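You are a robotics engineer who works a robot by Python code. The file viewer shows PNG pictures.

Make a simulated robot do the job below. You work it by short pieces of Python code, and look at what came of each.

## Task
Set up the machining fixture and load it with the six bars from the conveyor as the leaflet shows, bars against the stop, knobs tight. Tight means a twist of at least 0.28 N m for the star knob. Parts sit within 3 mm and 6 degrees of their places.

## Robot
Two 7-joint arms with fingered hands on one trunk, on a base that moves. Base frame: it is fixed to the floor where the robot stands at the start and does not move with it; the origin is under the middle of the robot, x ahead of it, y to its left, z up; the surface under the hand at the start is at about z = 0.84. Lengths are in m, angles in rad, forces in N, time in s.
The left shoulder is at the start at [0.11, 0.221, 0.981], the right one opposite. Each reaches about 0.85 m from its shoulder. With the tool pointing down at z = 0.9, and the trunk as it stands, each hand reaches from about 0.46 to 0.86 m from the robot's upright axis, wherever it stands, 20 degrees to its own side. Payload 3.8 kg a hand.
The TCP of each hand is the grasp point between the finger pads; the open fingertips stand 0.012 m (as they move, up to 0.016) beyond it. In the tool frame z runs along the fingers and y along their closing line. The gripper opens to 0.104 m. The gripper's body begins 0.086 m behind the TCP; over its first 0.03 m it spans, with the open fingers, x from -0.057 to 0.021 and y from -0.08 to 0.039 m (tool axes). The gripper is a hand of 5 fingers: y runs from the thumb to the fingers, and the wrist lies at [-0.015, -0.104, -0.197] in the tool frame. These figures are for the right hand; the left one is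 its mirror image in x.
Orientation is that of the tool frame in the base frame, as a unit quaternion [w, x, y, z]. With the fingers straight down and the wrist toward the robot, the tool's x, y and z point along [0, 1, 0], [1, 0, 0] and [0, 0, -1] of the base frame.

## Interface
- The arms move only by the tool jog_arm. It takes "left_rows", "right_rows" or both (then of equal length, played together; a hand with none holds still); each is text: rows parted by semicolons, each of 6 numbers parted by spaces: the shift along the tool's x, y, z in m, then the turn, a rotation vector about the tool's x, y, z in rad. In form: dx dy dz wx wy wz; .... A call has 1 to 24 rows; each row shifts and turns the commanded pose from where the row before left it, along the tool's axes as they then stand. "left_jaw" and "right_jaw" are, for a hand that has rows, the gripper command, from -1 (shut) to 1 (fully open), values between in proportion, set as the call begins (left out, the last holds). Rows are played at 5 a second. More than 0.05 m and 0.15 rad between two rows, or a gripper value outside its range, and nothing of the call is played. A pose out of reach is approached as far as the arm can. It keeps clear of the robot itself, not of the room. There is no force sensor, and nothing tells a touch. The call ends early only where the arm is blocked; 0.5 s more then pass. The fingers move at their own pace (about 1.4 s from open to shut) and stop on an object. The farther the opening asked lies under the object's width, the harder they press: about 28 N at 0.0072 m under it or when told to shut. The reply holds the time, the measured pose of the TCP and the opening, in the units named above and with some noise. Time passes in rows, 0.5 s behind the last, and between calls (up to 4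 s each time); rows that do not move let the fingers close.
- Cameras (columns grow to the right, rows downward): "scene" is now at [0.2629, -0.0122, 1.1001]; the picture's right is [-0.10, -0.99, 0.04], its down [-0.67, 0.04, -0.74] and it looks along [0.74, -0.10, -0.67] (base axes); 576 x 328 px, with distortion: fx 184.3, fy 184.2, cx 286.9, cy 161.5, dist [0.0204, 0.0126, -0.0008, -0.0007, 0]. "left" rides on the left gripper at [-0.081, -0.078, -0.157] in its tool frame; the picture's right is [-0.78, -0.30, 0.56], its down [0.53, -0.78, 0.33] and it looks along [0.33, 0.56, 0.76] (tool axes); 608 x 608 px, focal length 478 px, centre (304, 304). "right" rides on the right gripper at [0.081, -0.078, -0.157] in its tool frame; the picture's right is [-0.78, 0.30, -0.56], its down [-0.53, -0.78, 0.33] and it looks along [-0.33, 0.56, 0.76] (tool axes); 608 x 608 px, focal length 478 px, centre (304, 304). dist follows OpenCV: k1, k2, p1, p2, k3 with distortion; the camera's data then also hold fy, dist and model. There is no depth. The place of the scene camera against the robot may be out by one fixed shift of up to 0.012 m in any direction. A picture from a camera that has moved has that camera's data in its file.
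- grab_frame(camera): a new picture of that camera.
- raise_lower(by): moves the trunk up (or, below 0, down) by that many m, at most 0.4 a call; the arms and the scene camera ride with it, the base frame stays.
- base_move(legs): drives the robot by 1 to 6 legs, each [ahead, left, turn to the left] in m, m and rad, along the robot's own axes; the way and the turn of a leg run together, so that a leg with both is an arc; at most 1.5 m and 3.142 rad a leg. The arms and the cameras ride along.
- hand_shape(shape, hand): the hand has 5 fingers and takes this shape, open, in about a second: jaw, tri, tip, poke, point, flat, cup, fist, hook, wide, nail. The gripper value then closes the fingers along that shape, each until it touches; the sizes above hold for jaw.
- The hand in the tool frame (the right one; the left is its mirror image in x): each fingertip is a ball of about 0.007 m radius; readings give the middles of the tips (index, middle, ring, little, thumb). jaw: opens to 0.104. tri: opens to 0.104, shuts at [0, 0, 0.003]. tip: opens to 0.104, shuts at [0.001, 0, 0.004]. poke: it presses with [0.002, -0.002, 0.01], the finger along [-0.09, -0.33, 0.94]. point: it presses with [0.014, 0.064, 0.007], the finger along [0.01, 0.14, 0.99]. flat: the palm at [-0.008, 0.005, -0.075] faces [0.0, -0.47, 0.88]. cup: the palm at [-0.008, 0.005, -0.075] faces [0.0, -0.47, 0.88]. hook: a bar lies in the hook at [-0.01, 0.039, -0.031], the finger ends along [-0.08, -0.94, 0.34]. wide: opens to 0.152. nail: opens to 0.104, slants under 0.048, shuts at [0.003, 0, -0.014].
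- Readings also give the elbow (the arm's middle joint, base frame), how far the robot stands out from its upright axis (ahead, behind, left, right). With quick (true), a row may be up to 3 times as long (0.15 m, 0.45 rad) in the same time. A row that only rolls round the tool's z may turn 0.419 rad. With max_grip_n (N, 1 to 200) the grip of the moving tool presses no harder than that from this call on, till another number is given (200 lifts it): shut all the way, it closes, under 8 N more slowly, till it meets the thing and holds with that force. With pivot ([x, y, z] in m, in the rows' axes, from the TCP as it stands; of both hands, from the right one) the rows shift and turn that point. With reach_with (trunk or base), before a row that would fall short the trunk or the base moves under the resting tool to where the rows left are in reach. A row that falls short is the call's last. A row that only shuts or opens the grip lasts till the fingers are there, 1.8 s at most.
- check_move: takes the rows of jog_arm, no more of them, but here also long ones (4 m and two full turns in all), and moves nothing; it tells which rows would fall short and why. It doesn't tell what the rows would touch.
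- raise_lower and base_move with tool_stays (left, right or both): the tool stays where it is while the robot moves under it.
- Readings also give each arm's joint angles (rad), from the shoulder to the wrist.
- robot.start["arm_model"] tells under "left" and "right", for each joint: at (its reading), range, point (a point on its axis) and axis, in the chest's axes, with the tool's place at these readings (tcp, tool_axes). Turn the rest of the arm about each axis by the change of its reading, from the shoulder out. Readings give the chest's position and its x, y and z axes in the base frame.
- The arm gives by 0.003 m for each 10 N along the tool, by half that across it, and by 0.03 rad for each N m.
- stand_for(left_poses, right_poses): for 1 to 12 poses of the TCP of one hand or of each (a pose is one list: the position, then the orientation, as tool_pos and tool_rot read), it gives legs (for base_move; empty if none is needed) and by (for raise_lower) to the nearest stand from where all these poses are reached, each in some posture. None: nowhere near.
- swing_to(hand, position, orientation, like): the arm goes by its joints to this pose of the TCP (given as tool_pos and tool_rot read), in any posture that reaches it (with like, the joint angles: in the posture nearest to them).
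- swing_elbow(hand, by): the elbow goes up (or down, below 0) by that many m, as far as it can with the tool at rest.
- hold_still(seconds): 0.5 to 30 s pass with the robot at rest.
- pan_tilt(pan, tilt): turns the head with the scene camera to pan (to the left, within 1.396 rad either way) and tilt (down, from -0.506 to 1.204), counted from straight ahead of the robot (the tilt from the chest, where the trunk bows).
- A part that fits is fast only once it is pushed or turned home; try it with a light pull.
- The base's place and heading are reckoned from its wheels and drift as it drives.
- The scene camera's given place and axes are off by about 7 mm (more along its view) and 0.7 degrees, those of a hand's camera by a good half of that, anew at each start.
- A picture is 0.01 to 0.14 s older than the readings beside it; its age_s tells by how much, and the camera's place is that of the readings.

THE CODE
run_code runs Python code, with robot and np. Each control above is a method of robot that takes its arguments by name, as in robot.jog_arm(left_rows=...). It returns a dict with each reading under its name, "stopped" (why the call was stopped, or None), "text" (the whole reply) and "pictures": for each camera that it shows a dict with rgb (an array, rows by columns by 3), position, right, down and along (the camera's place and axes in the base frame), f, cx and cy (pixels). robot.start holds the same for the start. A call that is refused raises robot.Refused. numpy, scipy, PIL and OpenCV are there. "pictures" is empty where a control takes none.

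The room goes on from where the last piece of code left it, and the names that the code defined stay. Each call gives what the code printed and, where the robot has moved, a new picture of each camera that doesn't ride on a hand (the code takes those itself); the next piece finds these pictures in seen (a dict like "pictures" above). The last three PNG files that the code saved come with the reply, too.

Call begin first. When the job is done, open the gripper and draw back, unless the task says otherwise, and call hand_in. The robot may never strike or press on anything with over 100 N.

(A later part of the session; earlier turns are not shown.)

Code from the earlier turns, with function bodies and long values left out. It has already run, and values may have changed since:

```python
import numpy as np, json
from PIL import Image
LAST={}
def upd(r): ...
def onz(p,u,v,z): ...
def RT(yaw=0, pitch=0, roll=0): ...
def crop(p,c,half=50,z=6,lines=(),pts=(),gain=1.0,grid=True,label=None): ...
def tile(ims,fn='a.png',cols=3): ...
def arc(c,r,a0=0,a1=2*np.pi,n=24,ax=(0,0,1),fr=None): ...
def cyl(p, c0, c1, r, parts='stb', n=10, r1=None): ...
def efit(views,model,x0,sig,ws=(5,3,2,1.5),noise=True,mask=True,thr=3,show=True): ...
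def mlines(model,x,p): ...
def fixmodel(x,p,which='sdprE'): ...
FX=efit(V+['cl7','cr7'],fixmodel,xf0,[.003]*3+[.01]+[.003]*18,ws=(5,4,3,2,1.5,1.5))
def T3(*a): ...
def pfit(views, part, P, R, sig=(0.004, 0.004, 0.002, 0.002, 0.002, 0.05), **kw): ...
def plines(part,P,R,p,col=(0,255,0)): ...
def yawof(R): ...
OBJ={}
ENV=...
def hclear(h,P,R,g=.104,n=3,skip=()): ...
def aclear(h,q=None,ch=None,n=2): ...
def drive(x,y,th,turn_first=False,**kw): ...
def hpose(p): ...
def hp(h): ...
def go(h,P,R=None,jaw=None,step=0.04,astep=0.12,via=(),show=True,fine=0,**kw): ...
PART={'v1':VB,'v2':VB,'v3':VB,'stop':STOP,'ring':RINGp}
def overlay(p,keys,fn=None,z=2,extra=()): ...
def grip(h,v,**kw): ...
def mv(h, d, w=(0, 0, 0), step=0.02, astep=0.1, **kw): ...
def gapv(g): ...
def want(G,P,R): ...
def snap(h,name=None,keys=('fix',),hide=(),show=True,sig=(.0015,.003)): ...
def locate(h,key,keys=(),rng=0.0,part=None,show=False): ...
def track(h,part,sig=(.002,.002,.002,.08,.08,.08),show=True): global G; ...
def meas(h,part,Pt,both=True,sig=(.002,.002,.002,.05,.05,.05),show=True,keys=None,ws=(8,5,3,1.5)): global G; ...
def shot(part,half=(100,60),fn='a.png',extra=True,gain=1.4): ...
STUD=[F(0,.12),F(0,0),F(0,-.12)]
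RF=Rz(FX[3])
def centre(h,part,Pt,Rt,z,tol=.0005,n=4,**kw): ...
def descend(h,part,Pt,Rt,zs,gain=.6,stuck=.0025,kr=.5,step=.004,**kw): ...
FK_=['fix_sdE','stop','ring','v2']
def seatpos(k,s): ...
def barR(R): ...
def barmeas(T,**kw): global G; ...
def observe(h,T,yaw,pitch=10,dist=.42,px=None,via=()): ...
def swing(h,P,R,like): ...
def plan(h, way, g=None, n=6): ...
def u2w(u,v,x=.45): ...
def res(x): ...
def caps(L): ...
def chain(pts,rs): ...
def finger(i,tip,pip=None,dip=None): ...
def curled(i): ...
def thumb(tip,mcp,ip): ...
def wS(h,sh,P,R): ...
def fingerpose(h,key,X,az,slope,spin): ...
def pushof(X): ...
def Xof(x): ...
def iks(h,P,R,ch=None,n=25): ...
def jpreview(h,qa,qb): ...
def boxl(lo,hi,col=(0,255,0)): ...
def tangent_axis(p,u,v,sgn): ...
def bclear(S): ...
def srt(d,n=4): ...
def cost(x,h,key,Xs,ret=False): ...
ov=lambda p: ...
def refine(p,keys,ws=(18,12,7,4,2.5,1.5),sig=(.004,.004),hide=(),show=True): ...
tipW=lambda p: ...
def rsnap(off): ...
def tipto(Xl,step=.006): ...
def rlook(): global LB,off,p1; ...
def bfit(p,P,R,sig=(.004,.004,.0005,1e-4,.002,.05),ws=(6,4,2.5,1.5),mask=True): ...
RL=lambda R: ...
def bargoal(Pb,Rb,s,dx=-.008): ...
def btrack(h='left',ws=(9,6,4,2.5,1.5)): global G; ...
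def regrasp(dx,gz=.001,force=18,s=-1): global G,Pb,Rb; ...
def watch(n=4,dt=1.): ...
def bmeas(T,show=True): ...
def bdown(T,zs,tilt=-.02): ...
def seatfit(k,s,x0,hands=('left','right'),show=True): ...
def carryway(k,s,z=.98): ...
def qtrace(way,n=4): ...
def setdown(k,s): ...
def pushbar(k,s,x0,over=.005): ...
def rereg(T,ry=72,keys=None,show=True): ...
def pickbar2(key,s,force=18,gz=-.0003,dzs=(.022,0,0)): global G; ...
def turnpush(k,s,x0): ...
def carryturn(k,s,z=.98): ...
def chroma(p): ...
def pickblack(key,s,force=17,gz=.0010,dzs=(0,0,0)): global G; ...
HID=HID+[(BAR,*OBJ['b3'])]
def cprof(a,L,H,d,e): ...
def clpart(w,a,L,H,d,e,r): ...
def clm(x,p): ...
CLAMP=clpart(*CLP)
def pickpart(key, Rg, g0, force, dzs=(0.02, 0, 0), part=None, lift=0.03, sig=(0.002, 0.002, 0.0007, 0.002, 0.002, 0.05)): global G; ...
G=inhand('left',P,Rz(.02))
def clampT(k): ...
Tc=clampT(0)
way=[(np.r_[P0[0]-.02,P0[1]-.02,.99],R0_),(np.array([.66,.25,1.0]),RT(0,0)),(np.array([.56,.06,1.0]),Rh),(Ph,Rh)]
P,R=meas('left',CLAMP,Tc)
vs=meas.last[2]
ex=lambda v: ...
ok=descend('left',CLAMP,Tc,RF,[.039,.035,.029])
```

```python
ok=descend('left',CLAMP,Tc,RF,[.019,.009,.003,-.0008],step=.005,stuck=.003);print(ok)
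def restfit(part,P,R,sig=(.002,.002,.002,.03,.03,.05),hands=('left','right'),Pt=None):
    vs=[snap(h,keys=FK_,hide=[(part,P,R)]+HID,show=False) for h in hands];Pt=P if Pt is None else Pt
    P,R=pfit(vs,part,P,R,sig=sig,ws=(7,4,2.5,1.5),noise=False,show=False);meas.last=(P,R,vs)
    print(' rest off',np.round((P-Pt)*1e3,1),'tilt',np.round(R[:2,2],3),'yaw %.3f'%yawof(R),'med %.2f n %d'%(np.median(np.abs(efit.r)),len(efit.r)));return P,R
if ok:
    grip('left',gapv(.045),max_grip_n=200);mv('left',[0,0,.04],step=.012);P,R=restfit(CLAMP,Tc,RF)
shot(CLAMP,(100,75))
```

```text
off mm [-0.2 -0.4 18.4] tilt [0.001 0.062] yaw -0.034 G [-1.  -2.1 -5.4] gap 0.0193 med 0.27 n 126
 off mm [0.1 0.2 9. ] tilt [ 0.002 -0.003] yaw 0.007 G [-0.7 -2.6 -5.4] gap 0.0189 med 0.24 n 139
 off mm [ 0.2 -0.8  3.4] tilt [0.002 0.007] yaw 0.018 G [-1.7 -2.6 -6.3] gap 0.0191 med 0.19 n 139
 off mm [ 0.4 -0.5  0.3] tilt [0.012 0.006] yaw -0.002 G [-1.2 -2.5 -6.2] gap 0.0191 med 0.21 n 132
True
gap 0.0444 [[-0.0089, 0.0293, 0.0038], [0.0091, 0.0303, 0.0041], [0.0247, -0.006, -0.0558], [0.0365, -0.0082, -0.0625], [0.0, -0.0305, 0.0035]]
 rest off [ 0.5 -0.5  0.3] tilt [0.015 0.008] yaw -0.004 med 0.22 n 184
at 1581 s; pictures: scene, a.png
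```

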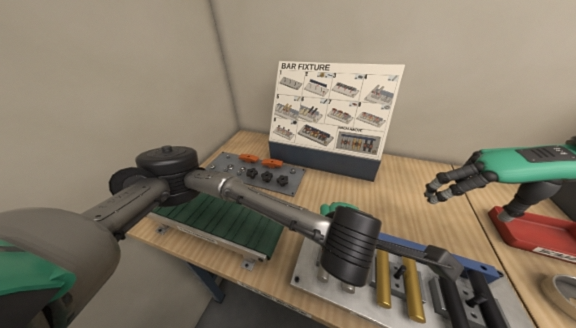

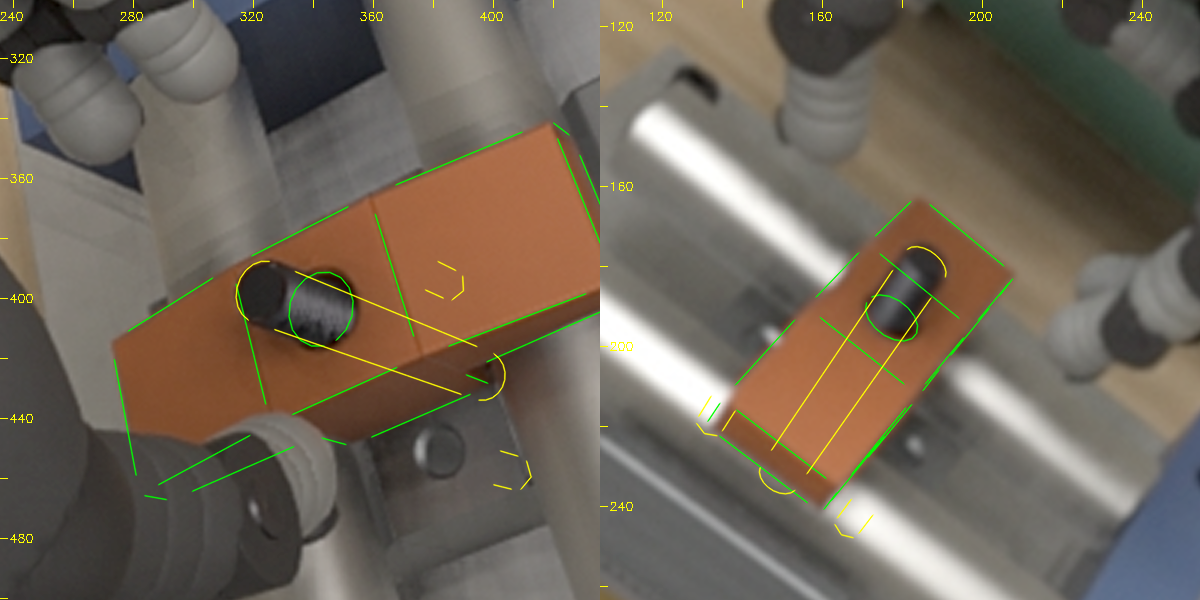

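```python
OBJ['c3']=(Tc.copy(),RF);HID=HID+[(CLAMP,*OBJ['c3'])]
MID=np.array([.66,.25,1.0])
def elbow(z):
    d=float(z-LAST['left_elbow'][2])
    if abs(d)>.012:upd(robot.swing_elbow(hand='left',by=d))
def to_tray(P,Rg,ez=1.065,jaw=None):
    P0,R0_=hp('left');go('left',MID,RT(0),via=[(np.r_[P0[:2],max(P0[2],1.0)],R0_),(np.array([.58,.5*(P0[1]+.25),1.0]),RT(0))],step=.035,show=False,jaw=jaw);elbow(ez)
    way=[(np.r_[P[0]-.02,P[1]-.02,max(P[2],.975)],Rg),(P,Rg)];plan('left',way,g=.046);go('left',*way[-1],via=way[:-1],step=.03)
def to_fix(Ph,Rh,ez=1.16):
    P0,R0_=hp('left');go('left',MID,RT(0),via=[(np.r_[P0[0]-.01,P0[1]-.005,.985],R0_)],step=.025,show=False);elbow(ez)
    way=[(np.array([.57,Ph[1]+.06,1.0]),Rh),(Ph,Rh)];plan('left',way,g=.03);go('left',*way[-1],via=way[:-1],step=.022)
Rg=RT(yawof(OBJ['c2'][1]));to_tray(OBJ['c2'][0]+[-.002,0,.04],Rg,jaw=gapv(.046))
P,R=pickpart('c2',Rg,(0,-.002,-.0045),14)
P,R,p=track('left',CLAMP);mv('left',[0,0,.035],step=.005);P,R,p=track('left',CLAMP)
Image.fromarray(crop(p,P,130,4,plines(CLAMP,P,R,p),gain=1.3)).save('a.png')
```

```text
plan q [ 0.92  0.73 -0.47  1.11  0.81 -1.12  0.06] err 0.0000 [('stand', 56), ('leaf', 58), ('table', 65), ('conv', 89)] | every row is in reach
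left at [0.7879 0.4172 0.9214] err [ 0.6 -1.5  1. ] [-0.07  0.06 -0.07] gap 0.045 q [0.902, 0.738, -0.457, 1.136, 0.806, -1.127, 0.068] [('conv', 95), ('lwall', 131)]
  at [0.7902 0.4193 0.8793] yaw 0.049 med 0.20 n 91 move [  4.4   2.2 -27. ]
  at [0.7885 0.4198 0.8797] yaw 0.047 med 0.20 n 86 move [ -0.3  -1.1 -20.6]
  at [0.7886 0.4197 0.8795] yaw 0.049 med 0.22 n 77 move [-1.5 -0.4  0.9]
gap 0.0193 [[-0.0088, 0.0158, 0.0039], [0.0086, 0.0157, 0.0042], [0.0246, -0.0066, -0.061], [0.0363, -0.0083, -0.0656], [0.0002, -0.0202, 0.0029]]
 G [-0.7 -1.5 -5.1] tilt [ 0.013 -0.002] yaw 0.029 z 0.8804 gap 0.0193 med 0.17 n 58
 G [-1.  -1.5 -5.1] tilt [ 0.012 -0.01 ] yaw 0.031 z 0.9150 gap 0.0192 med 0.17 n 61
at 1600 s; pictures: scene, a.png
```

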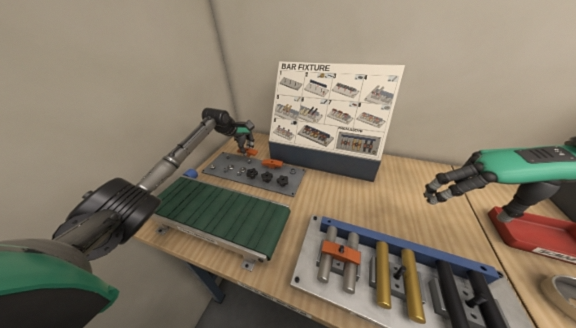

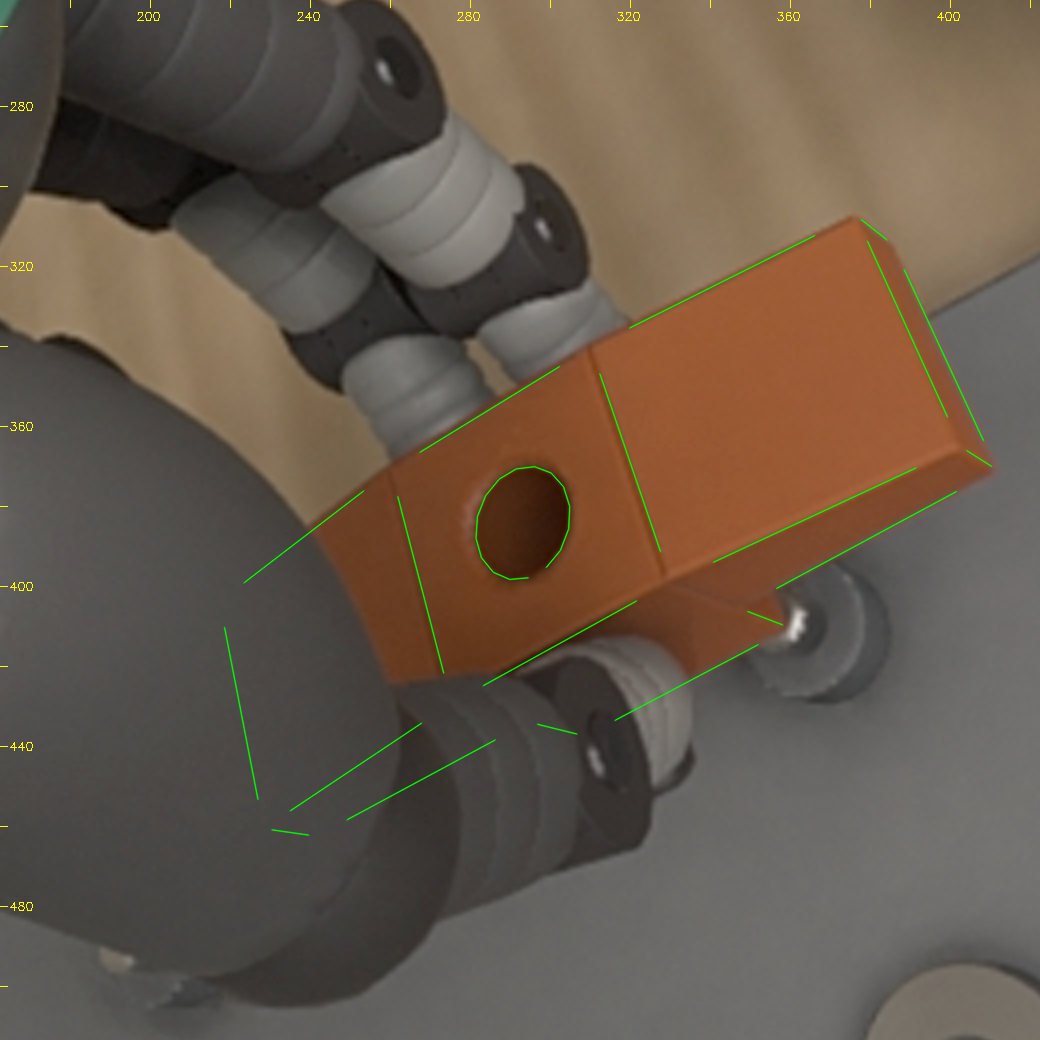

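```python
def putclamp(key,k):
    global HID
    Tc=clampT(k);P,R=meas('left',CLAMP,Tc);centre('left',CLAMP,Tc,RF,.0445,tol=.0005,n=4)
    ok=descend('left',CLAMP,Tc,RF,[.039,.035,.029]) and descend('left',CLAMP,Tc,RF,[.019,.009,.003,-.0008],step=.005,stuck=.003)
    if ok:
        grip('left',gapv(.045),max_grip_n=200);mv('left',[0,0,.04],step=.012);P,R=restfit(CLAMP,Tc,RF);OBJ[key]=(Tc.copy(),RF);HID=HID+[(CLAMP,*OBJ[key])]
    shot(CLAMP,(100,75));return ok
observe('right',[.495,-.12,.935],95,10,.40)
to_fix(*want(G,clampT(1)+[0,0,.058],RF));print(putclamp('c2',1))
```

```text
observer right [ 0.5907 -0.3159  1.0497] [('stud3', 134), ('bars', 140)] [('pump', 198), ('table', 279)] [-2. -1.  1.]
 plan q [ 1.27  0.07 -1.43  1.97  0.58 -1.93  1.65] err 0.0000 [('stud2', 29), ('bars', 55), ('stop', 68), ('conv', 75)] | every row is in reach
left at [ 0.4951 -0.1186  0.9754] err [-1.4  0.3  0.5] [-0.14  0.22 -0.11] gap 0.0187 q [1.44, 0.08, -1.538, 1.972, 0.737, -1.836, 1.78] [('conv', 153), ('stud1', 189)]
 off mm [-1.5 -1.1 60.4] tilt [ 0.008 -0.001] yaw -0.012 G [-1.9 -2.3 -6.9] gap 0.0187 med 0.25 n 131
 off mm [ 0.5  1.  44.1] tilt [ 0.011 -0.004] yaw 0.028 G [-2.7 -1.8 -7.1] gap 0.0187 med 0.25 n 136
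 off mm [ 0.6 -0.6 45.3] tilt [ 0.001 -0.009] yaw -0.027 G [-3.2 -1.6 -7.3] gap 0.0185 med 0.41 n 108
 off mm [-1.1  0.7 43.1] tilt [0.004 0.005] yaw -0.033 G [-2.  -2.2 -6.9] gap 0.0167 med 0.22 n 141
 off mm [ 0.2 -1.1 44.4] tilt [-0.001  0.002] yaw 0.018 G [-2.5 -1.9 -6.7] gap 0.018 med 0.20 n 139
 off mm [-0.4 -0.5 39.2] tilt [ 0.002 -0.001] yaw 0.010 G [-2.4 -1.7 -6.5] gap 0.018 med 0.23 n 143
 off mm [ 0.2  0.1 34.4] tilt [-0.001 -0.008] yaw 0.011 G [-2.1 -2.  -6.5] gap 0.018 med 0.28 n 139
 off mm [ 0.7 -0.8 29.9] tilt [0.012 0.012] yaw -0.019 G [-2.  -1.5 -5.7] gap 0.018 med 0.36 n 147
 off mm [ 0.   0.8 16.6] tilt [0.012 0.02 ] yaw 0.000 G [-1.8 -2.1 -5.8] gap 0.0175 med 0.22 n 146
 off mm [0.  0.1 9.7] tilt [ 0.009 -0.021] yaw -0.002 G [-1.9 -2.2 -6.7] gap 0.0175 med 0.28 n 148
 off mm [-0.3 -0.3  3.6] tilt [-0.01  -0.009] yaw 0.002 G [-2.  -2.4 -7.1] gap 0.0175 med 0.29 n 144
 off mm [-0.2 -0.4 -0.1] tilt [-0.005  0.012] yaw -0.011 G [-2.5 -2.3 -7.3] gap 0.0185 med 0.25 n 135
gap 0.0439 [[-0.0085, 0.0299, 0.003], [0.0094, 0.0297, 0.0044], [0.0246, -0.0073, -0.0552], [0.0361, -0.0093, -0.0637], [-0.0001, -0.0306, 0.0034]]
 rest off [ 0.1 -0.4  0. ] tilt [0.011 0.013] yaw -0.010 med 0.29 n 190
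True
at 1645 s; pictures: scene, a.png
```

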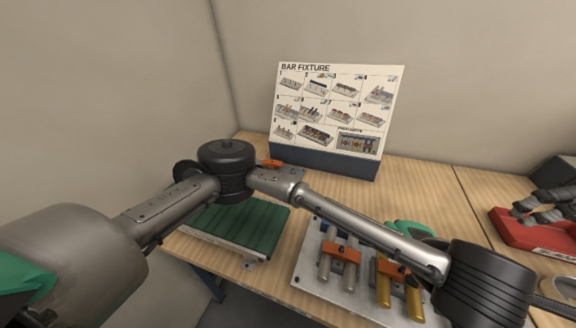

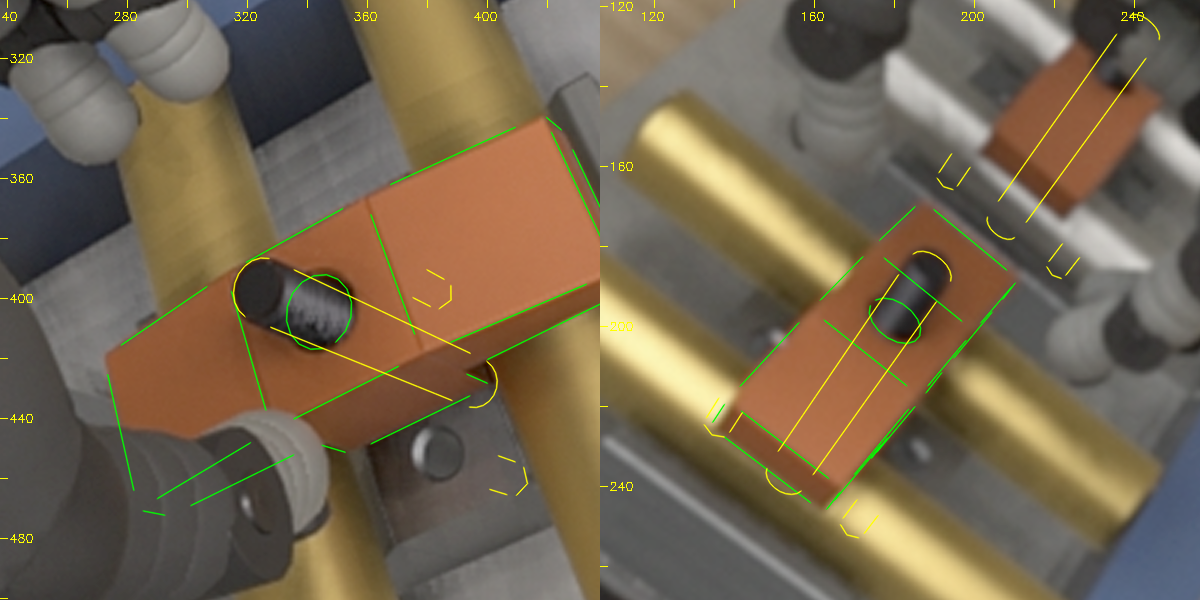

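```python
go('left',np.array([.58,.12,1.03]),RT(-.8),via=[(np.array([.50,-.11,1.01]),RT(0))]);elbow(1.1)
drive(.13,-.10,0);rereg([.495,-.24,.935],ry=95,show=False)
MID=np.array([.66,.17,1.0]);Rg=RT(yawof(OBJ['c1'][1]),.2);print(hclear('left',OBJ['c1'][0]-Rg@[0,-.002,-.0075],Rg,.038))
to_tray(OBJ['c1'][0]+[-.006,0,.035],Rg,ez=1.09,jaw=gapv(.038))
P,R,p=locate('left','c1');OBJ['c1']=(P,R)
tile([crop(p,(304,304),304,1,plines(CLAMP,P,R,p)+boxl(*ENV['stand']),gain=1.3),crop(p,P,100,3,plines(CLAMP,P,R,p),gain=1.3)])
```

```text
left at [0.5794 0.1198 1.0314] err [-0.6 -0.2  1.4] [-0.14  0.25  0.48] gap 0.0439 q [1.532, 1.115, -1.377, 2.162, 1.407, -1.049, 0.29] [('lwall', 67), ('conv', 220)]
 observer right [ 0.5919 -0.4512  1.0625] [('pump', 141), ('stop', 180)] [('pump', 124), ('table', 283)] [-1.  0. -1.]
fit [-0.0015 -0.0009 -0.0006  0.0002] sd*1e3 [0.41 0.39 0.31 0.69] n 471 med px 0.25 inl 0.77
base [ 0.1285 -0.0942  0.002 ]
[('stand', 1), ('leaf', 11), ('table', 13)]
 plan q [ 0.79  0.89 -0.6   1.36  0.72 -0.88  0.42] err 0.0000 [('stand', 11), ('leaf', 12), ('table', 54), ('conv', 88)] | every row is in reach
left at [0.7838 0.3095 0.9148] err [ 1.1  0.5 -0.5] [ 0.22 -0.03  0.05] gap 0.0362 q [0.78, 0.874, -0.588, 1.342, 0.705, -0.867, 0.415] [('conv', 115), ('table', 162)]
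 located c1 [0.7893 0.3098 0.8795] moved [ 0.6  0.8 -0.8] yaw 0.135 med 0.29 n 88
at 1665 s; pictures: scene, a.png
```

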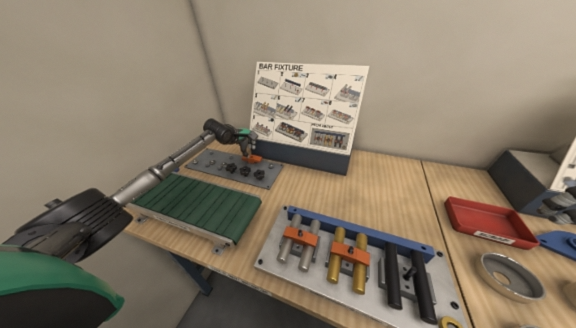

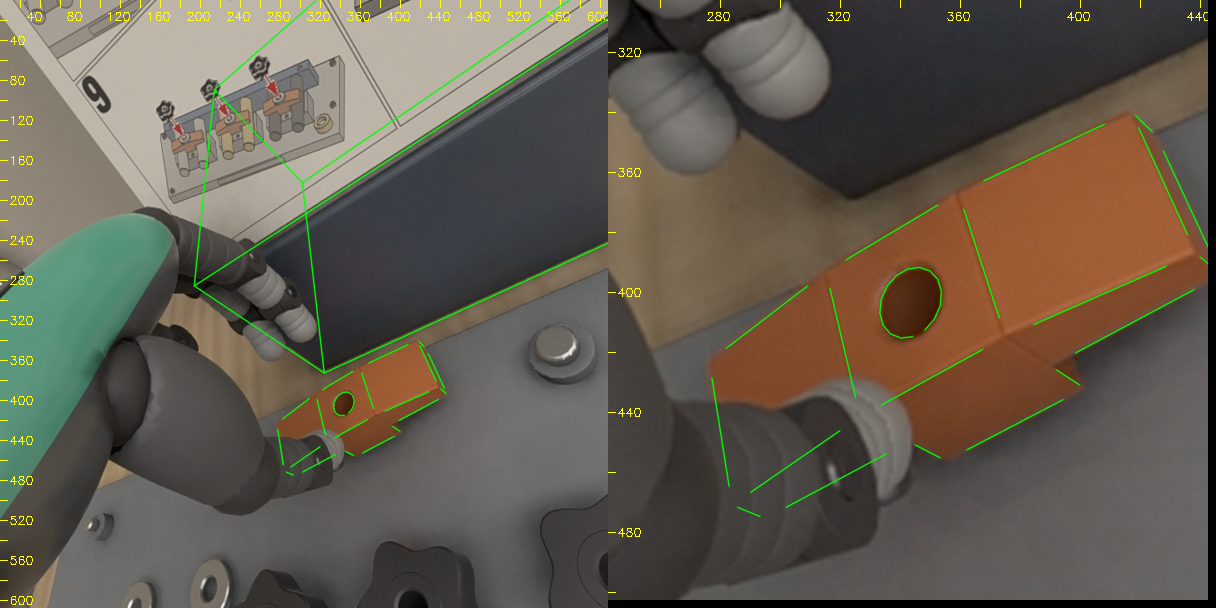

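```python
P,R=pickpart('c1',Rg,(0,.0012,-.007),11)
P,R,p=track('left',CLAMP);mv('left',[0,0,.022],step=.004);P,R,p=track('left',CLAMP);mv('left',[-.004,0,.015],step=.006);grip('left',-1,max_grip_n=14);P,R,p=track('left',CLAMP)
Image.fromarray(crop(p,P,130,4,plines(CLAMP,P,R,p),gain=1.3)).save('a.png')
```

```text
at [0.7895 0.31   0.879 ] yaw 0.135 med 0.25 n 88 move [  5.8   0.5 -23. ]
  at [0.7894 0.3111 0.88  ] yaw 0.135 med 0.27 n 84 move [  1.1  -0.7 -21.1]
  at [0.7893 0.31   0.8805] yaw 0.142 med 0.26 n 72 move [ 0.4  0.9 -0.9]
gap 0.0195 [[-0.0082, 0.0157, 0.0038], [0.0086, 0.0162, 0.0038], [0.0256, -0.007, -0.0632], [0.0357, -0.0069, -0.0678], [0.0001, -0.0197, 0.0031]]
 G [  0.9   0.6 -10.1] tilt [-0.013  0.008] yaw 0.132 z 0.8796 gap 0.0195 med 0.28 n 56
 G [  0.7   0.5 -10. ] tilt [-0.025 -0.006] yaw 0.141 z 0.9037 gap 0.0195 med 0.17 n 55
gap 0.0199 [[-0.0082, 0.0157, 0.0038], [0.0078, 0.0162, 0.0037], [0.0248, -0.0044, -0.0644], [0.0373, -0.0057, -0.071], [0.0001, -0.0197, 0.0031]]
 G [  1.    0.1 -10.1] tilt [-0.069 -0.007] yaw 0.125 z 0.9193 gap 0.0199 med 0.20 n 56
at 1678 s; pictures: scene, a.png
```

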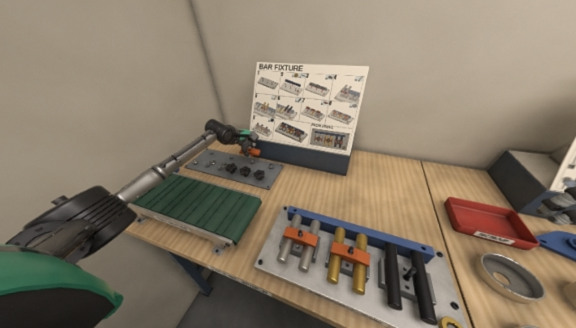

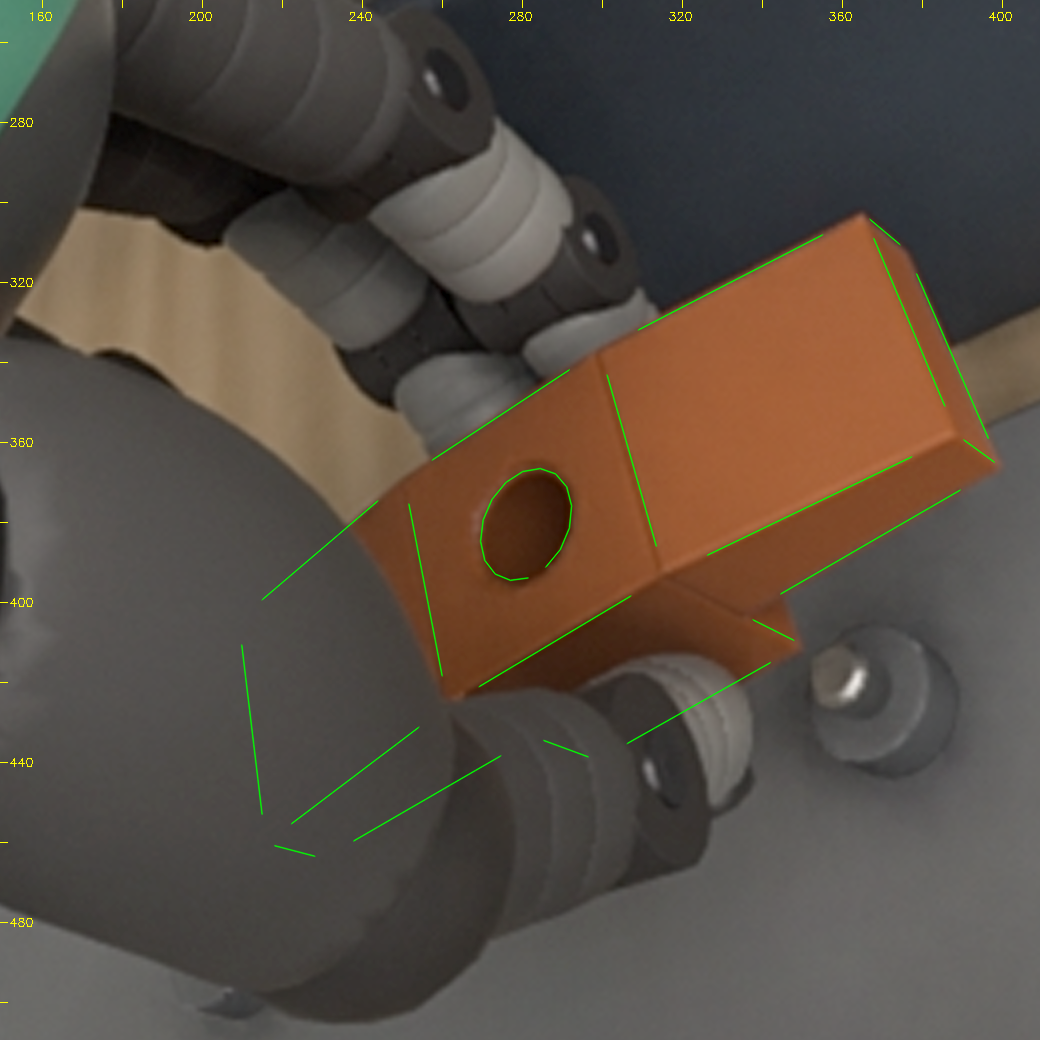

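```python
mv('left',[-.02,0,.03],step=.015)
to_fix(*want(G,clampT(2)+[0,0,.058],RF));print(putclamp('c1',2))
```

```text
plan q [ 1.19 -0.01 -1.45  1.9   0.37 -1.93  1.58] err 0.0000 [('stud3', 23), ('bars', 47), ('stop', 66), ('stud2', 77)] | every row is in reach
left at [ 0.4952 -0.2416  0.972 ] err [-0.6 -0.8  2.1] [-0.26  0.01  0.07] gap 0.0195 q [1.203, -0.017, -1.459, 1.901, 0.386, -1.936, 1.597] [('conv', 105), ('stud1', 106)]
 off mm [-0.7 -2.  60.1] tilt [0.008 0.017] yaw 0.004 G [  0.8  -0.6 -10.5] gap 0.0195 med 0.31 n 135
 off mm [ 0.5  1.  44.5] tilt [0.01  0.031] yaw -0.036 G [  1.5  -0.5 -11.3] gap 0.0191 med 0.34 n 129
 off mm [-0.2 -1.1 45.1] tilt [0.002 0.007] yaw 0.036 G [  0.4  -0.7 -11.2] gap 0.0187 med 0.32 n 125
 off mm [ 0.3  0.1 43.2] tilt [-0.015 -0.001] yaw -0.004 G [  0.6  -1.  -11.5] gap 0.0184 med 0.33 n 134
 off mm [-0.8  0.3 39.6] tilt [-0.002 -0.006] yaw 0.002 G [  0.3  -1.  -11.3] gap 0.0184 med 0.48 n 133
 off mm [ 0.2 -0.3 34.9] tilt [-0.019 -0.007] yaw -0.010 G [  0.5  -0.9 -11.3] gap 0.0184 med 0.29 n 138
 off mm [-0.5  0.2 28.9] tilt [-0.005 -0.003] yaw -0.009 G [  0.4  -0.9 -11.3] gap 0.0184 med 0.29 n 130
 off mm [ 0.3  0.8 18.5] tilt [0.005 0.002] yaw -0.005 G [  0.5  -1.1 -11.3] gap 0.0184 med 0.31 n 136
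 off mm [-0.8  0.4  9.1] tilt [-0.004 -0.004] yaw 0.014 G [  0.5  -1.2 -10.8] gap 0.0185 med 0.29 n 137
 off mm [ 0.4 -0.4  3.6] tilt [ 0.004 -0.017] yaw 0.007 G [  0.5  -0.9 -11.8] gap 0.019 med 0.28 n 134
 off mm [ 0.3  0.2 -0.4] tilt [0.006 0.015] yaw 0.000 G [  0.5  -0.9 -11.4] gap 0.019 med 0.25 n 129
gap 0.0453 [[-0.0087, 0.0297, 0.0039], [0.009, 0.0291, 0.0038], [0.0249, -0.0075, -0.0551], [0.0363, -0.009, -0.0614], [0.0009, -0.0308, 0.0022]]
 rest off [0.5 0.  0.1] tilt [ 0.01  -0.004] yaw -0.007 med 0.27 n 186
True
at 1719 s; pictures: scene, a.png
```

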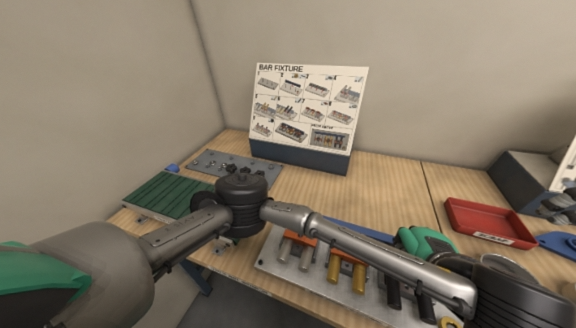

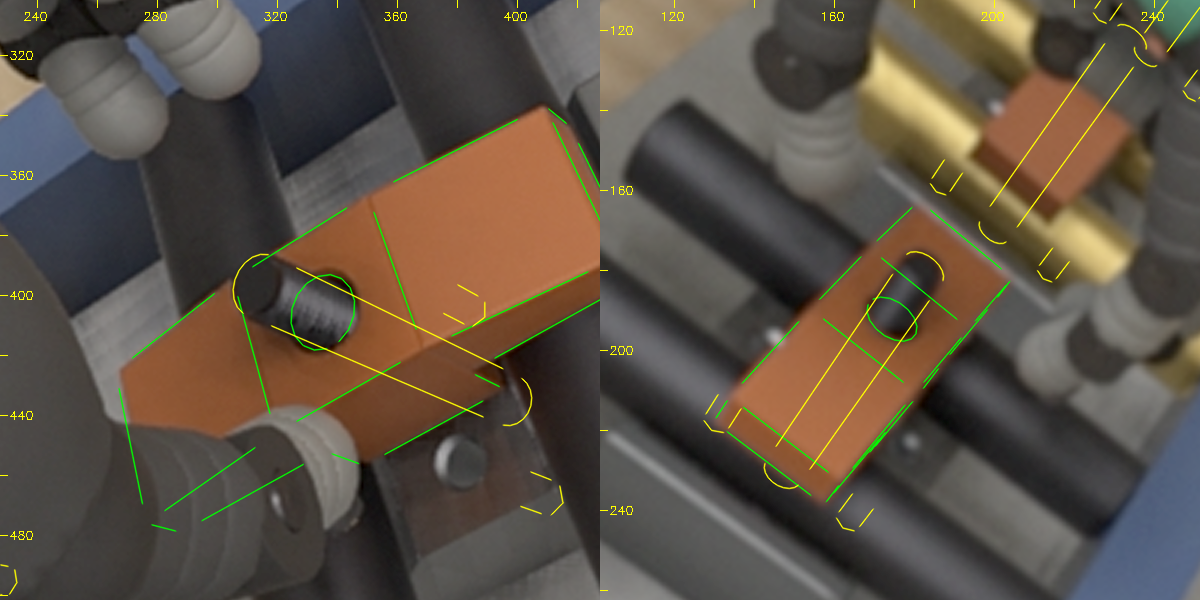

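```python
go('left',np.array([.58,-.05,1.03]),RT(-.8),via=[(np.array([.50,-.23,1.01]),RT(0,.1))]);elbow(1.09)
drive(.14,0,0);rereg([.495,-.12,.935],ry=95,show=False)
MID=np.array([.66,.25,1.0])
to_tray(np.array([.70,.40,.94]),RT(0,0),jaw=gapv(.04))
V={}
for nm,P,R in[('w0',[.70,.42,.93],RT(0,0)),('w1',[.70,.47,.92],RT(.7,.1)),('w2',[.72,.36,.93],RT(-.6,0)),('w3',[.68,.30,.94],RT(0,0)),('w4',[.66,.33,.93],RT(0,.5))]:
    plan('left',[(np.array(P),R)],g=.04);go('left',np.array(P),R,show=False,step=.03);V[nm]=snap('left',nm,keys=())
tile([V[k]['rgb'] for k in V],cols=3)
```

```text
left at [ 0.5767 -0.0494  1.0292] err [-3.3  0.6 -0.8] [-0.35 -0.08  0.13] gap 0.0449 q [1.398, 0.869, -1.255, 2.107, 1.227, -1.157, 0.442] [('conv', 181), ('lwall', 211)]
 observer right [ 0.5919 -0.3312  1.0625] [('stud3', 147), ('bars', 153)] [('pump', 196), ('table', 287)] [1. 2. 0.]
fit [ 0.0003  0.0012 -0.0001  0.0013] sd*1e3 [0.41 0.39 0.32 0.71] n 387 med px 0.21 inl 0.83
base [ 0.1414 -0.0019 -0.0013]
 plan q [ 0.54  0.99 -0.29  1.63  0.92 -1.18  0.22] err 0.0000 [('a_lwall', 73), ('conv', 73), ('table', 85), ('stand', 100)] | every row is in reach
left at [0.7011 0.3988 0.9399] err [ 1.1 -1.2 -0.1] [ 0.02 -0.07 -0.13] gap 0.04 q [0.538, 0.986, -0.286, 1.625, 0.916, -1.18, 0.218] [('lwall', 83), ('conv', 136)]
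 plan q [ 0.52  1.   -0.27  1.57  0.95 -1.15  0.16] err 0.0000 [('table', 75), ('conv', 76), ('a_lwall', 81), ('stand', 101)] | every row is in reach
 plan q [ 0.49  0.92 -0.28  1.62  0.39 -1.31  0.92] err 0.0000 [('motor', 60), ('table', 62), ('conv', 73), ('a_lwall', 80)] | every row is in reach
 plan q [ 0.75  0.88 -0.41  1.35  1.28 -1.22 -0.54] err 0.0000 [('table', 65), ('stand', 71), ('leaf', 71), ('motor', 74)] | every row is in reach
 plan q [ 0.55  0.92 -0.4   1.86  0.75 -1.29  0.49] err 0.0000 [('conv', 60), ('table', 77), ('stand', 78), ('leaf', 78)] | every row is in reach
 plan q [-0.16  1.03 -0.01  2.1   0.25 -0.64  0.82] err 0.0000 [('conv', 23), ('table', 62), ('a_lwall', 68), ('a_conv', 91)] | every row is in reach
at 1751 s; pictures: scene, a.png
```

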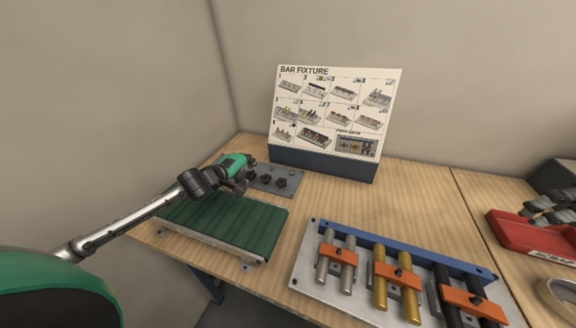

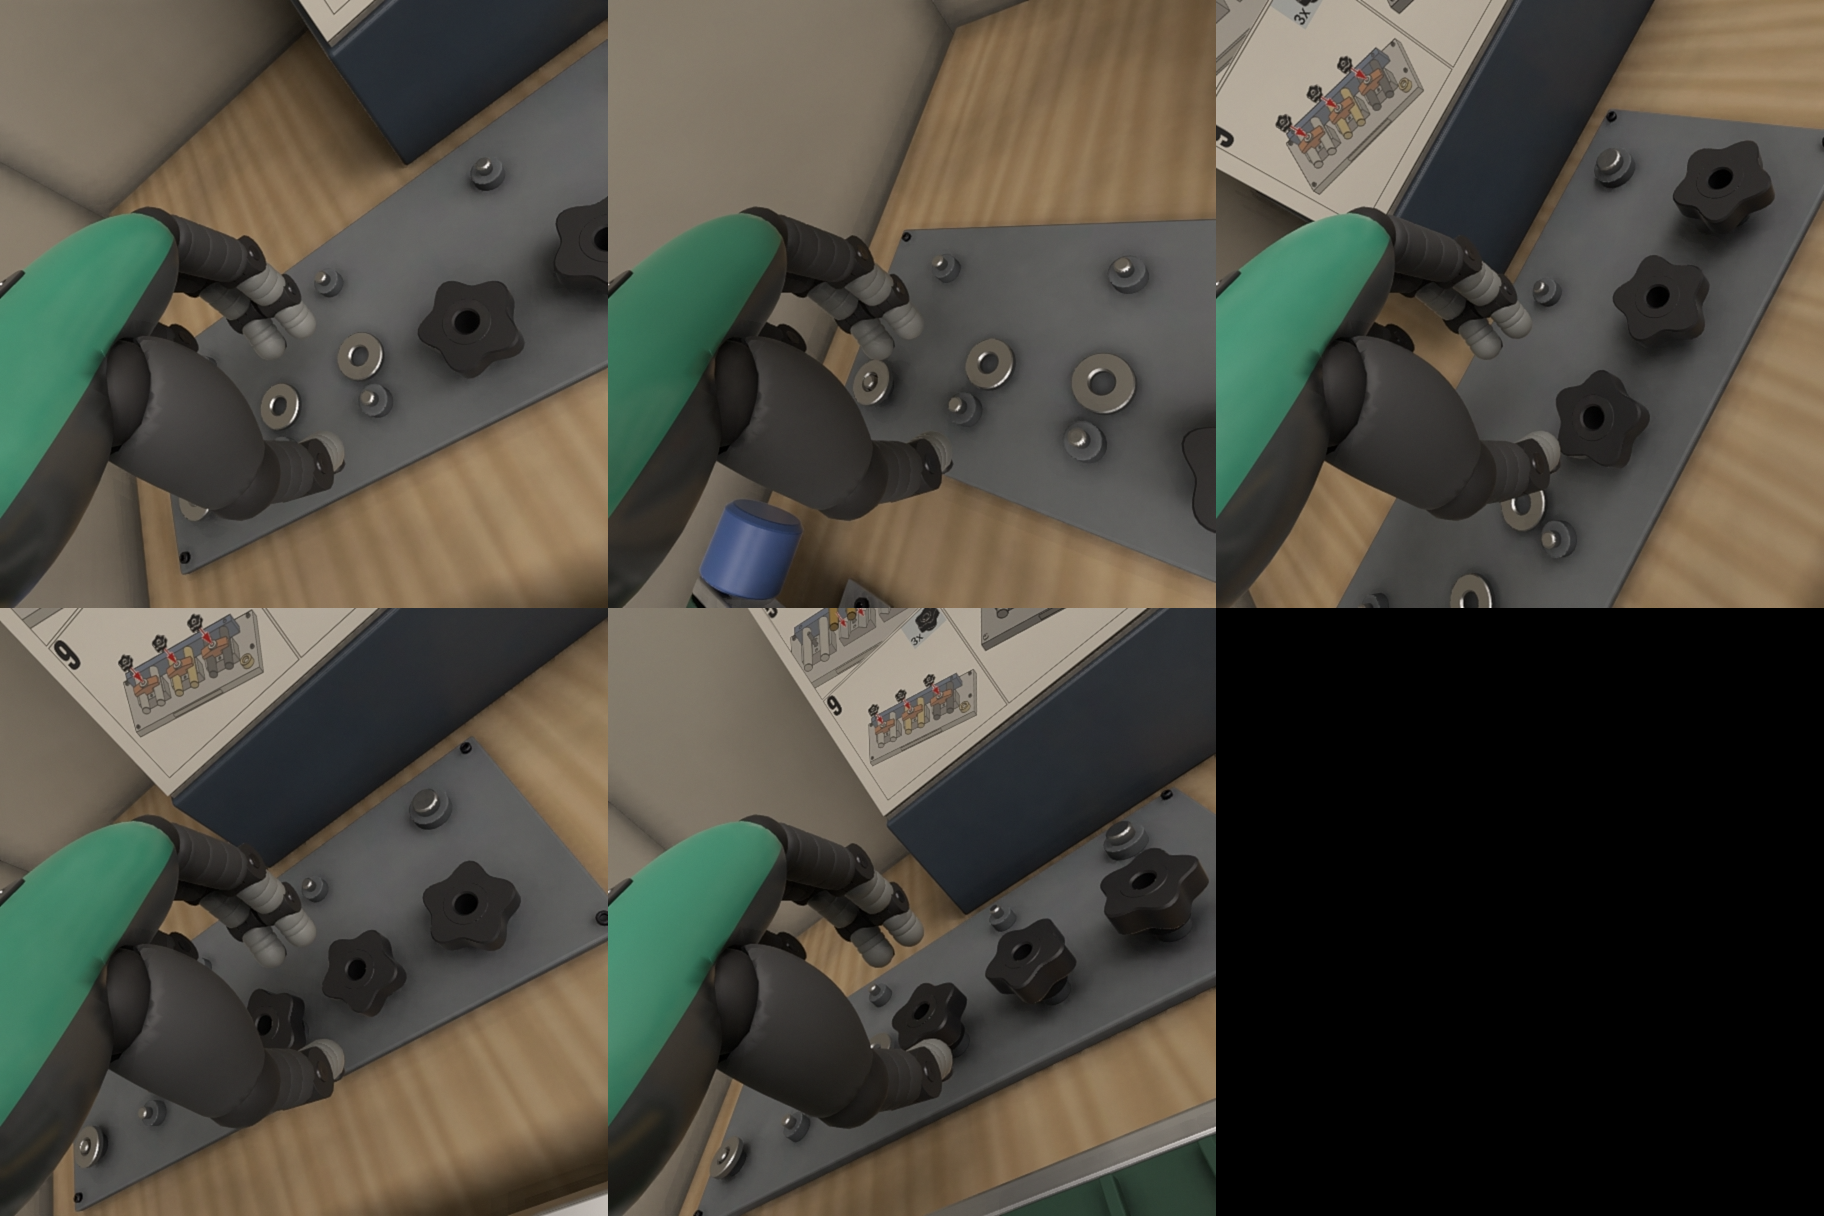

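```python
def washer(ro,ri,t):
    def e(C):
        p={'position':C};return cyl(p,(0,0,-t),(0,0,0),ro,'tb',14)+[arc((0,0,0),ri,n=14)]
    return e
def wm(x,p):
    o=[]
    for c in(x[:3],np.r_[x[3:5],x[2]]):o+=[(X+c,Tn) for X,Tn in washer(*x[5:8])(p['position']-c)]
    return o
A=T3('w0',360,355,'w1',493,382,'tl0',393,378);B=T3('w0',280,405,'w1',380,363,'tl0',338,433);C_=T3('w1',262,382,'w3',85,538)
x=efit(['w0','w1','w2','tl0','tl1'],wm,np.r_[A,B[:2],.012,.0053,.0025],[.002]*5+[.001]*3,ws=(5,3,2,1.5))
WASH=washer(*x[5:8]);WP=x[5:8];OBJ['w1']=(x[:3],np.eye(3));OBJ['w2']=(np.r_[x[3:5],x[2]],np.eye(3))
vs=efit.views
tile([crop(vs[0],OBJ['w1'][0],40,6,plines(WASH,*OBJ['w1'],vs[0]),gain=1.4),crop(vs[1],OBJ['w1'][0],40,6,plines(WASH,*OBJ['w1'],vs[1]),gain=1.4),crop(vs[1],OBJ['w2'][0],40,6,plines(WASH,*OBJ['w2'],vs[1]),gain=1.4),crop('w1',(263,382),40,6,gain=1.4),crop('w3',(88,538),40,6,gain=1.4),crop('w4',(120,548),40,6,gain=1.4)],cols=3)
T3('w0',185,558,'w3',78,589);T3('w2',395,117,'w3',466,139,'w4',558,186)
```

```text
[0.7327 0.4184 0.8558] [0.8 0.8 0.3]
[0.732  0.4775 0.8553] [0.7 0.6 0.1]
[0.7056 0.5453 0.8656] [0.2 0.2]
fit [0.7328 0.4189 0.8562 0.7321 0.4782 0.0132 0.0062 0.0026] sd*1e3 [0.5  0.4  1.02 0.5  0.61 0.06 0.04 0.16] n 346 med px 0.15 inl 0.97
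[0.6789 0.5736 0.8526] [0.6 0.6]
[0.8155 0.181  0.8476] [1.3 1.  0.6]
at 1751 s; pictures: a.png
```

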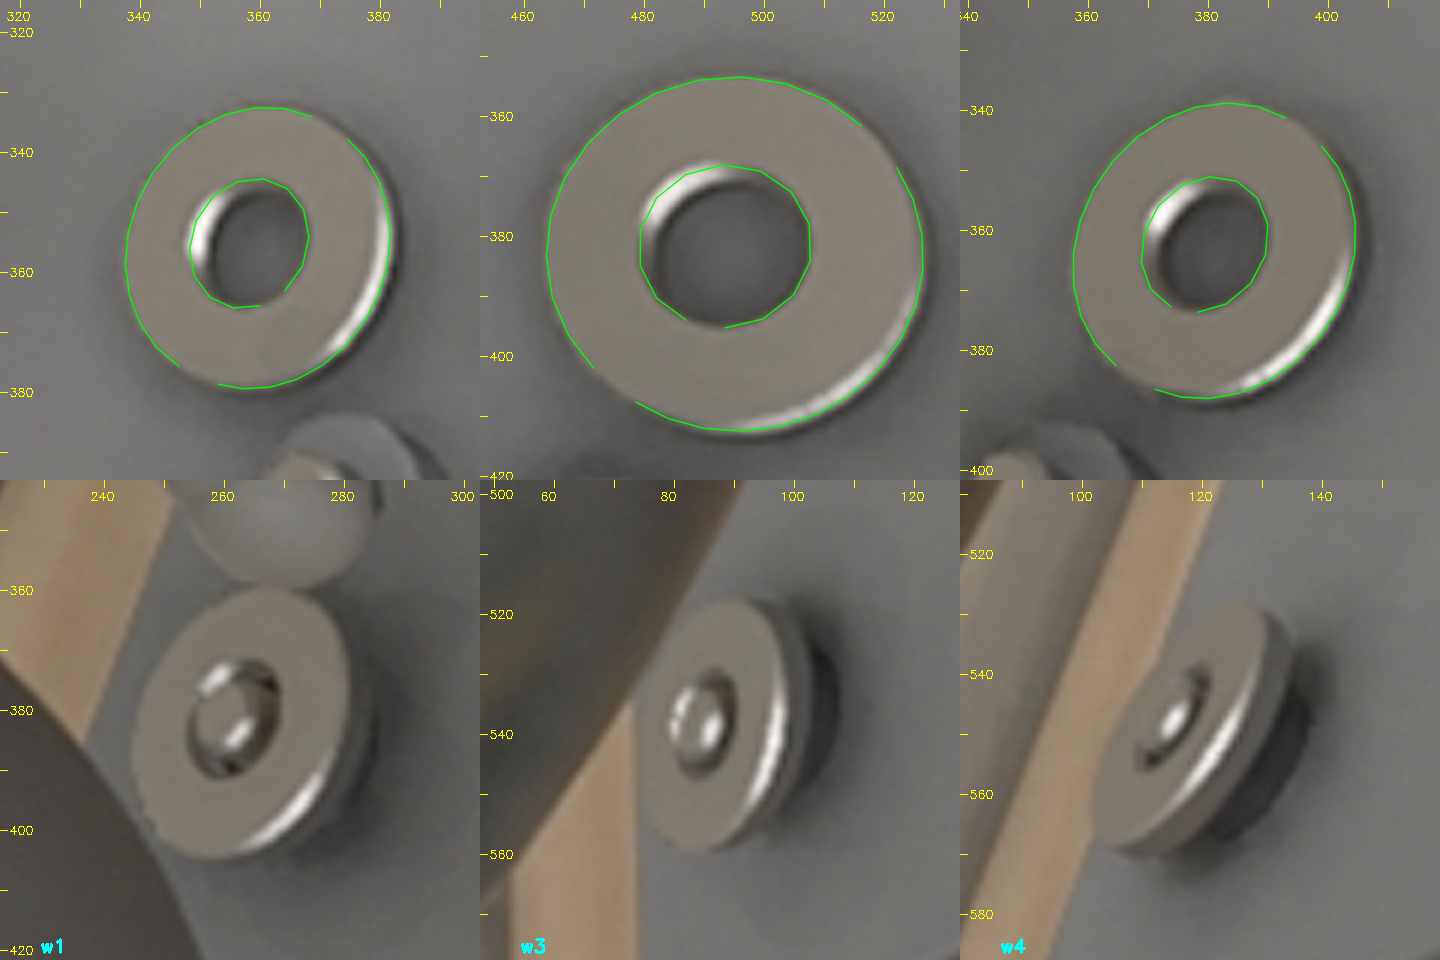

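```python
def wm3(x,p):return [(X+x[:3],Tn) for X,Tn in washer(.0132,.0060,x[3])(p['position']-x[:3])]
x=efit(['w1','w3','w4'],wm3,[.7056,.545,.866,.005],[.002,.002,.002,.002],ws=(4,2.5,1.5),mask=False);v3=efit.views;x3=x
def pg(x,p):
    o=[]
    for c in(x[:2],x[2:4]):o+=cyl(p,np.r_[c,x[4]],np.r_[c,x[5]],x[6],'tbn',10)
    return o
print(onz(V['w1'],476,441,.856),onz(V['w1'],355,408,.856))
x=efit(['w0','w1','tl0','tl1'],pg,[.7062,.4197,.7065,.4795,.851,.857,.0082],[.002]*6+[.001],ws=(4,2.5,1.5));vp=efit.views
tile([crop(v,x3[:3],30,6,mlines(wm3,x3,v),gain=1.5) for v in v3]+[crop(v,np.r_[x[:2],.855],30,6,mlines(pg,x,v),gain=1.5) for v in vp[:3]],cols=3)
```

```text
fit [0.7056 0.5464 0.8643 0.0015] sd*1e3 [0.46 0.86 0.68 0.13] n 116 med px 0.17 inl 0.90
[0.7057 0.4205 0.856 ] [0.706  0.4845 0.856 ]
fit [0.7058 0.4204 0.7052 0.4797 0.85   0.8573 0.0081] sd*1e3 [0.41 0.42 0.42 0.63 1.03 0.99 0.05] n 167 med px 0.24 inl 0.78
at 1751 s; pictures: a.png
```

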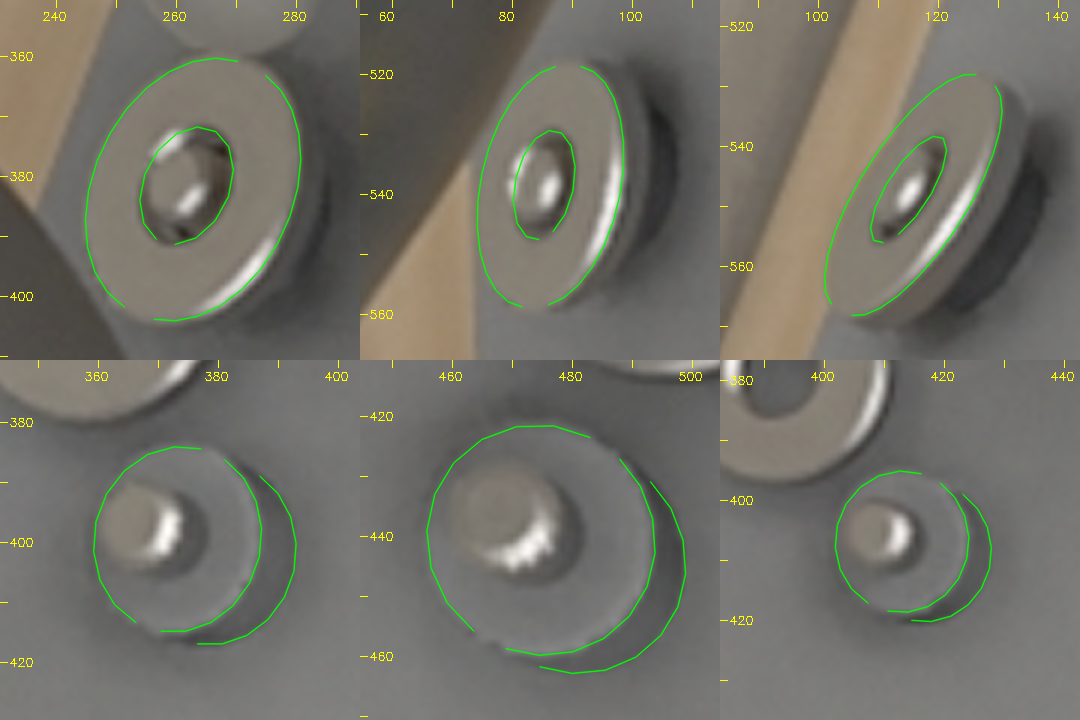

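```python
WASH=washer(.0132,.0060,.0055);OBJ['w3']=(x3[:3],np.eye(3))
def washer(ro,ri,t):
    def e(C):
        p={'position':C};return cyl(p,(0,0,-t),(0,0,0),ro,'t',16)+cyl(p,(0,0,-.0024),(0,0,0),ro,'b',10)+[arc((0,0,0),ri,n=14)]
    return e
WASH=washer(.0132,.0061,.0055)
for k in('w1','w2','w3'):PART[k]=WASH
go('left',np.array([.68,.34,.98]),RT(.3,.1),show=False);upd(robot.hand_shape(shape='nail',hand='left'))
for g in(.06,.048,.037,.026):grip('left',gapv(g))
grip('left',gapv(.037));Rg=RT(np.radians(80));way=[(OBJ['w1'][0]+[0,0,.07],Rg),(OBJ['w1'][0]+[0,0,.02],Rg)];qtrace(way+[(OBJ['w1'][0]+[0,0,-.012],Rg)]);plan('left',way)
```

```text
gap 0.0599 [[-0.0004, 0.0368, -0.005], [0.0091, -0.0032, -0.047], [0.0246, -0.0082, -0.0553], [0.0363, -0.0077, -0.0617], [0.0013, -0.0378, -0.0073]]
gap 0.0483 [[-0.0013, 0.0311, -0.0134], [0.0086, -0.004, -0.0465], [0.025, -0.0066, -0.055], [0.0363, -0.0077, -0.0617], [-0.0008, -0.032, -0.0144]]
gap 0.0366 [[-0.0019, 0.0265, -0.0136], [0.0086, -0.004, -0.0465], [0.025, -0.0066, -0.055], [0.0363, -0.0077, -0.0617], [-0.003, -0.0258, -0.015]]
gap 0.0253 [[-0.0025, 0.0195, -0.0147], [0.0086, -0.004, -0.0465], [0.0256, -0.0072, -0.0557], [0.0363, -0.0077, -0.0617], [-0.0021, -0.0207, -0.0153]]
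gap 0.0373 [[-0.0009, 0.0258, -0.014], [0.0086, -0.004, -0.0465], [0.0256, -0.0072, -0.0557], [0.0363, -0.0077, -0.0617], [-0.001, -0.0267, -0.0152]]
   q [ 0.9   0.55 -0.46  1.22  0.06 -1.79  1.41] e 0.000
   q [ 0.85  0.52 -0.47  1.15  0.05 -1.69  1.46] e 0.000
   q [ 0.82  0.5  -0.48  1.09  0.03 -1.62  1.49] e 0.000
 plan q [ 0.85  0.52 -0.47  1.15  0.05 -1.69  1.46] err 0.0000 [('table', 21), ('leaf', 45), ('a_conv', 60), ('stand', 68)] | every row is in reach
at 1762 s; pictures: scene
```

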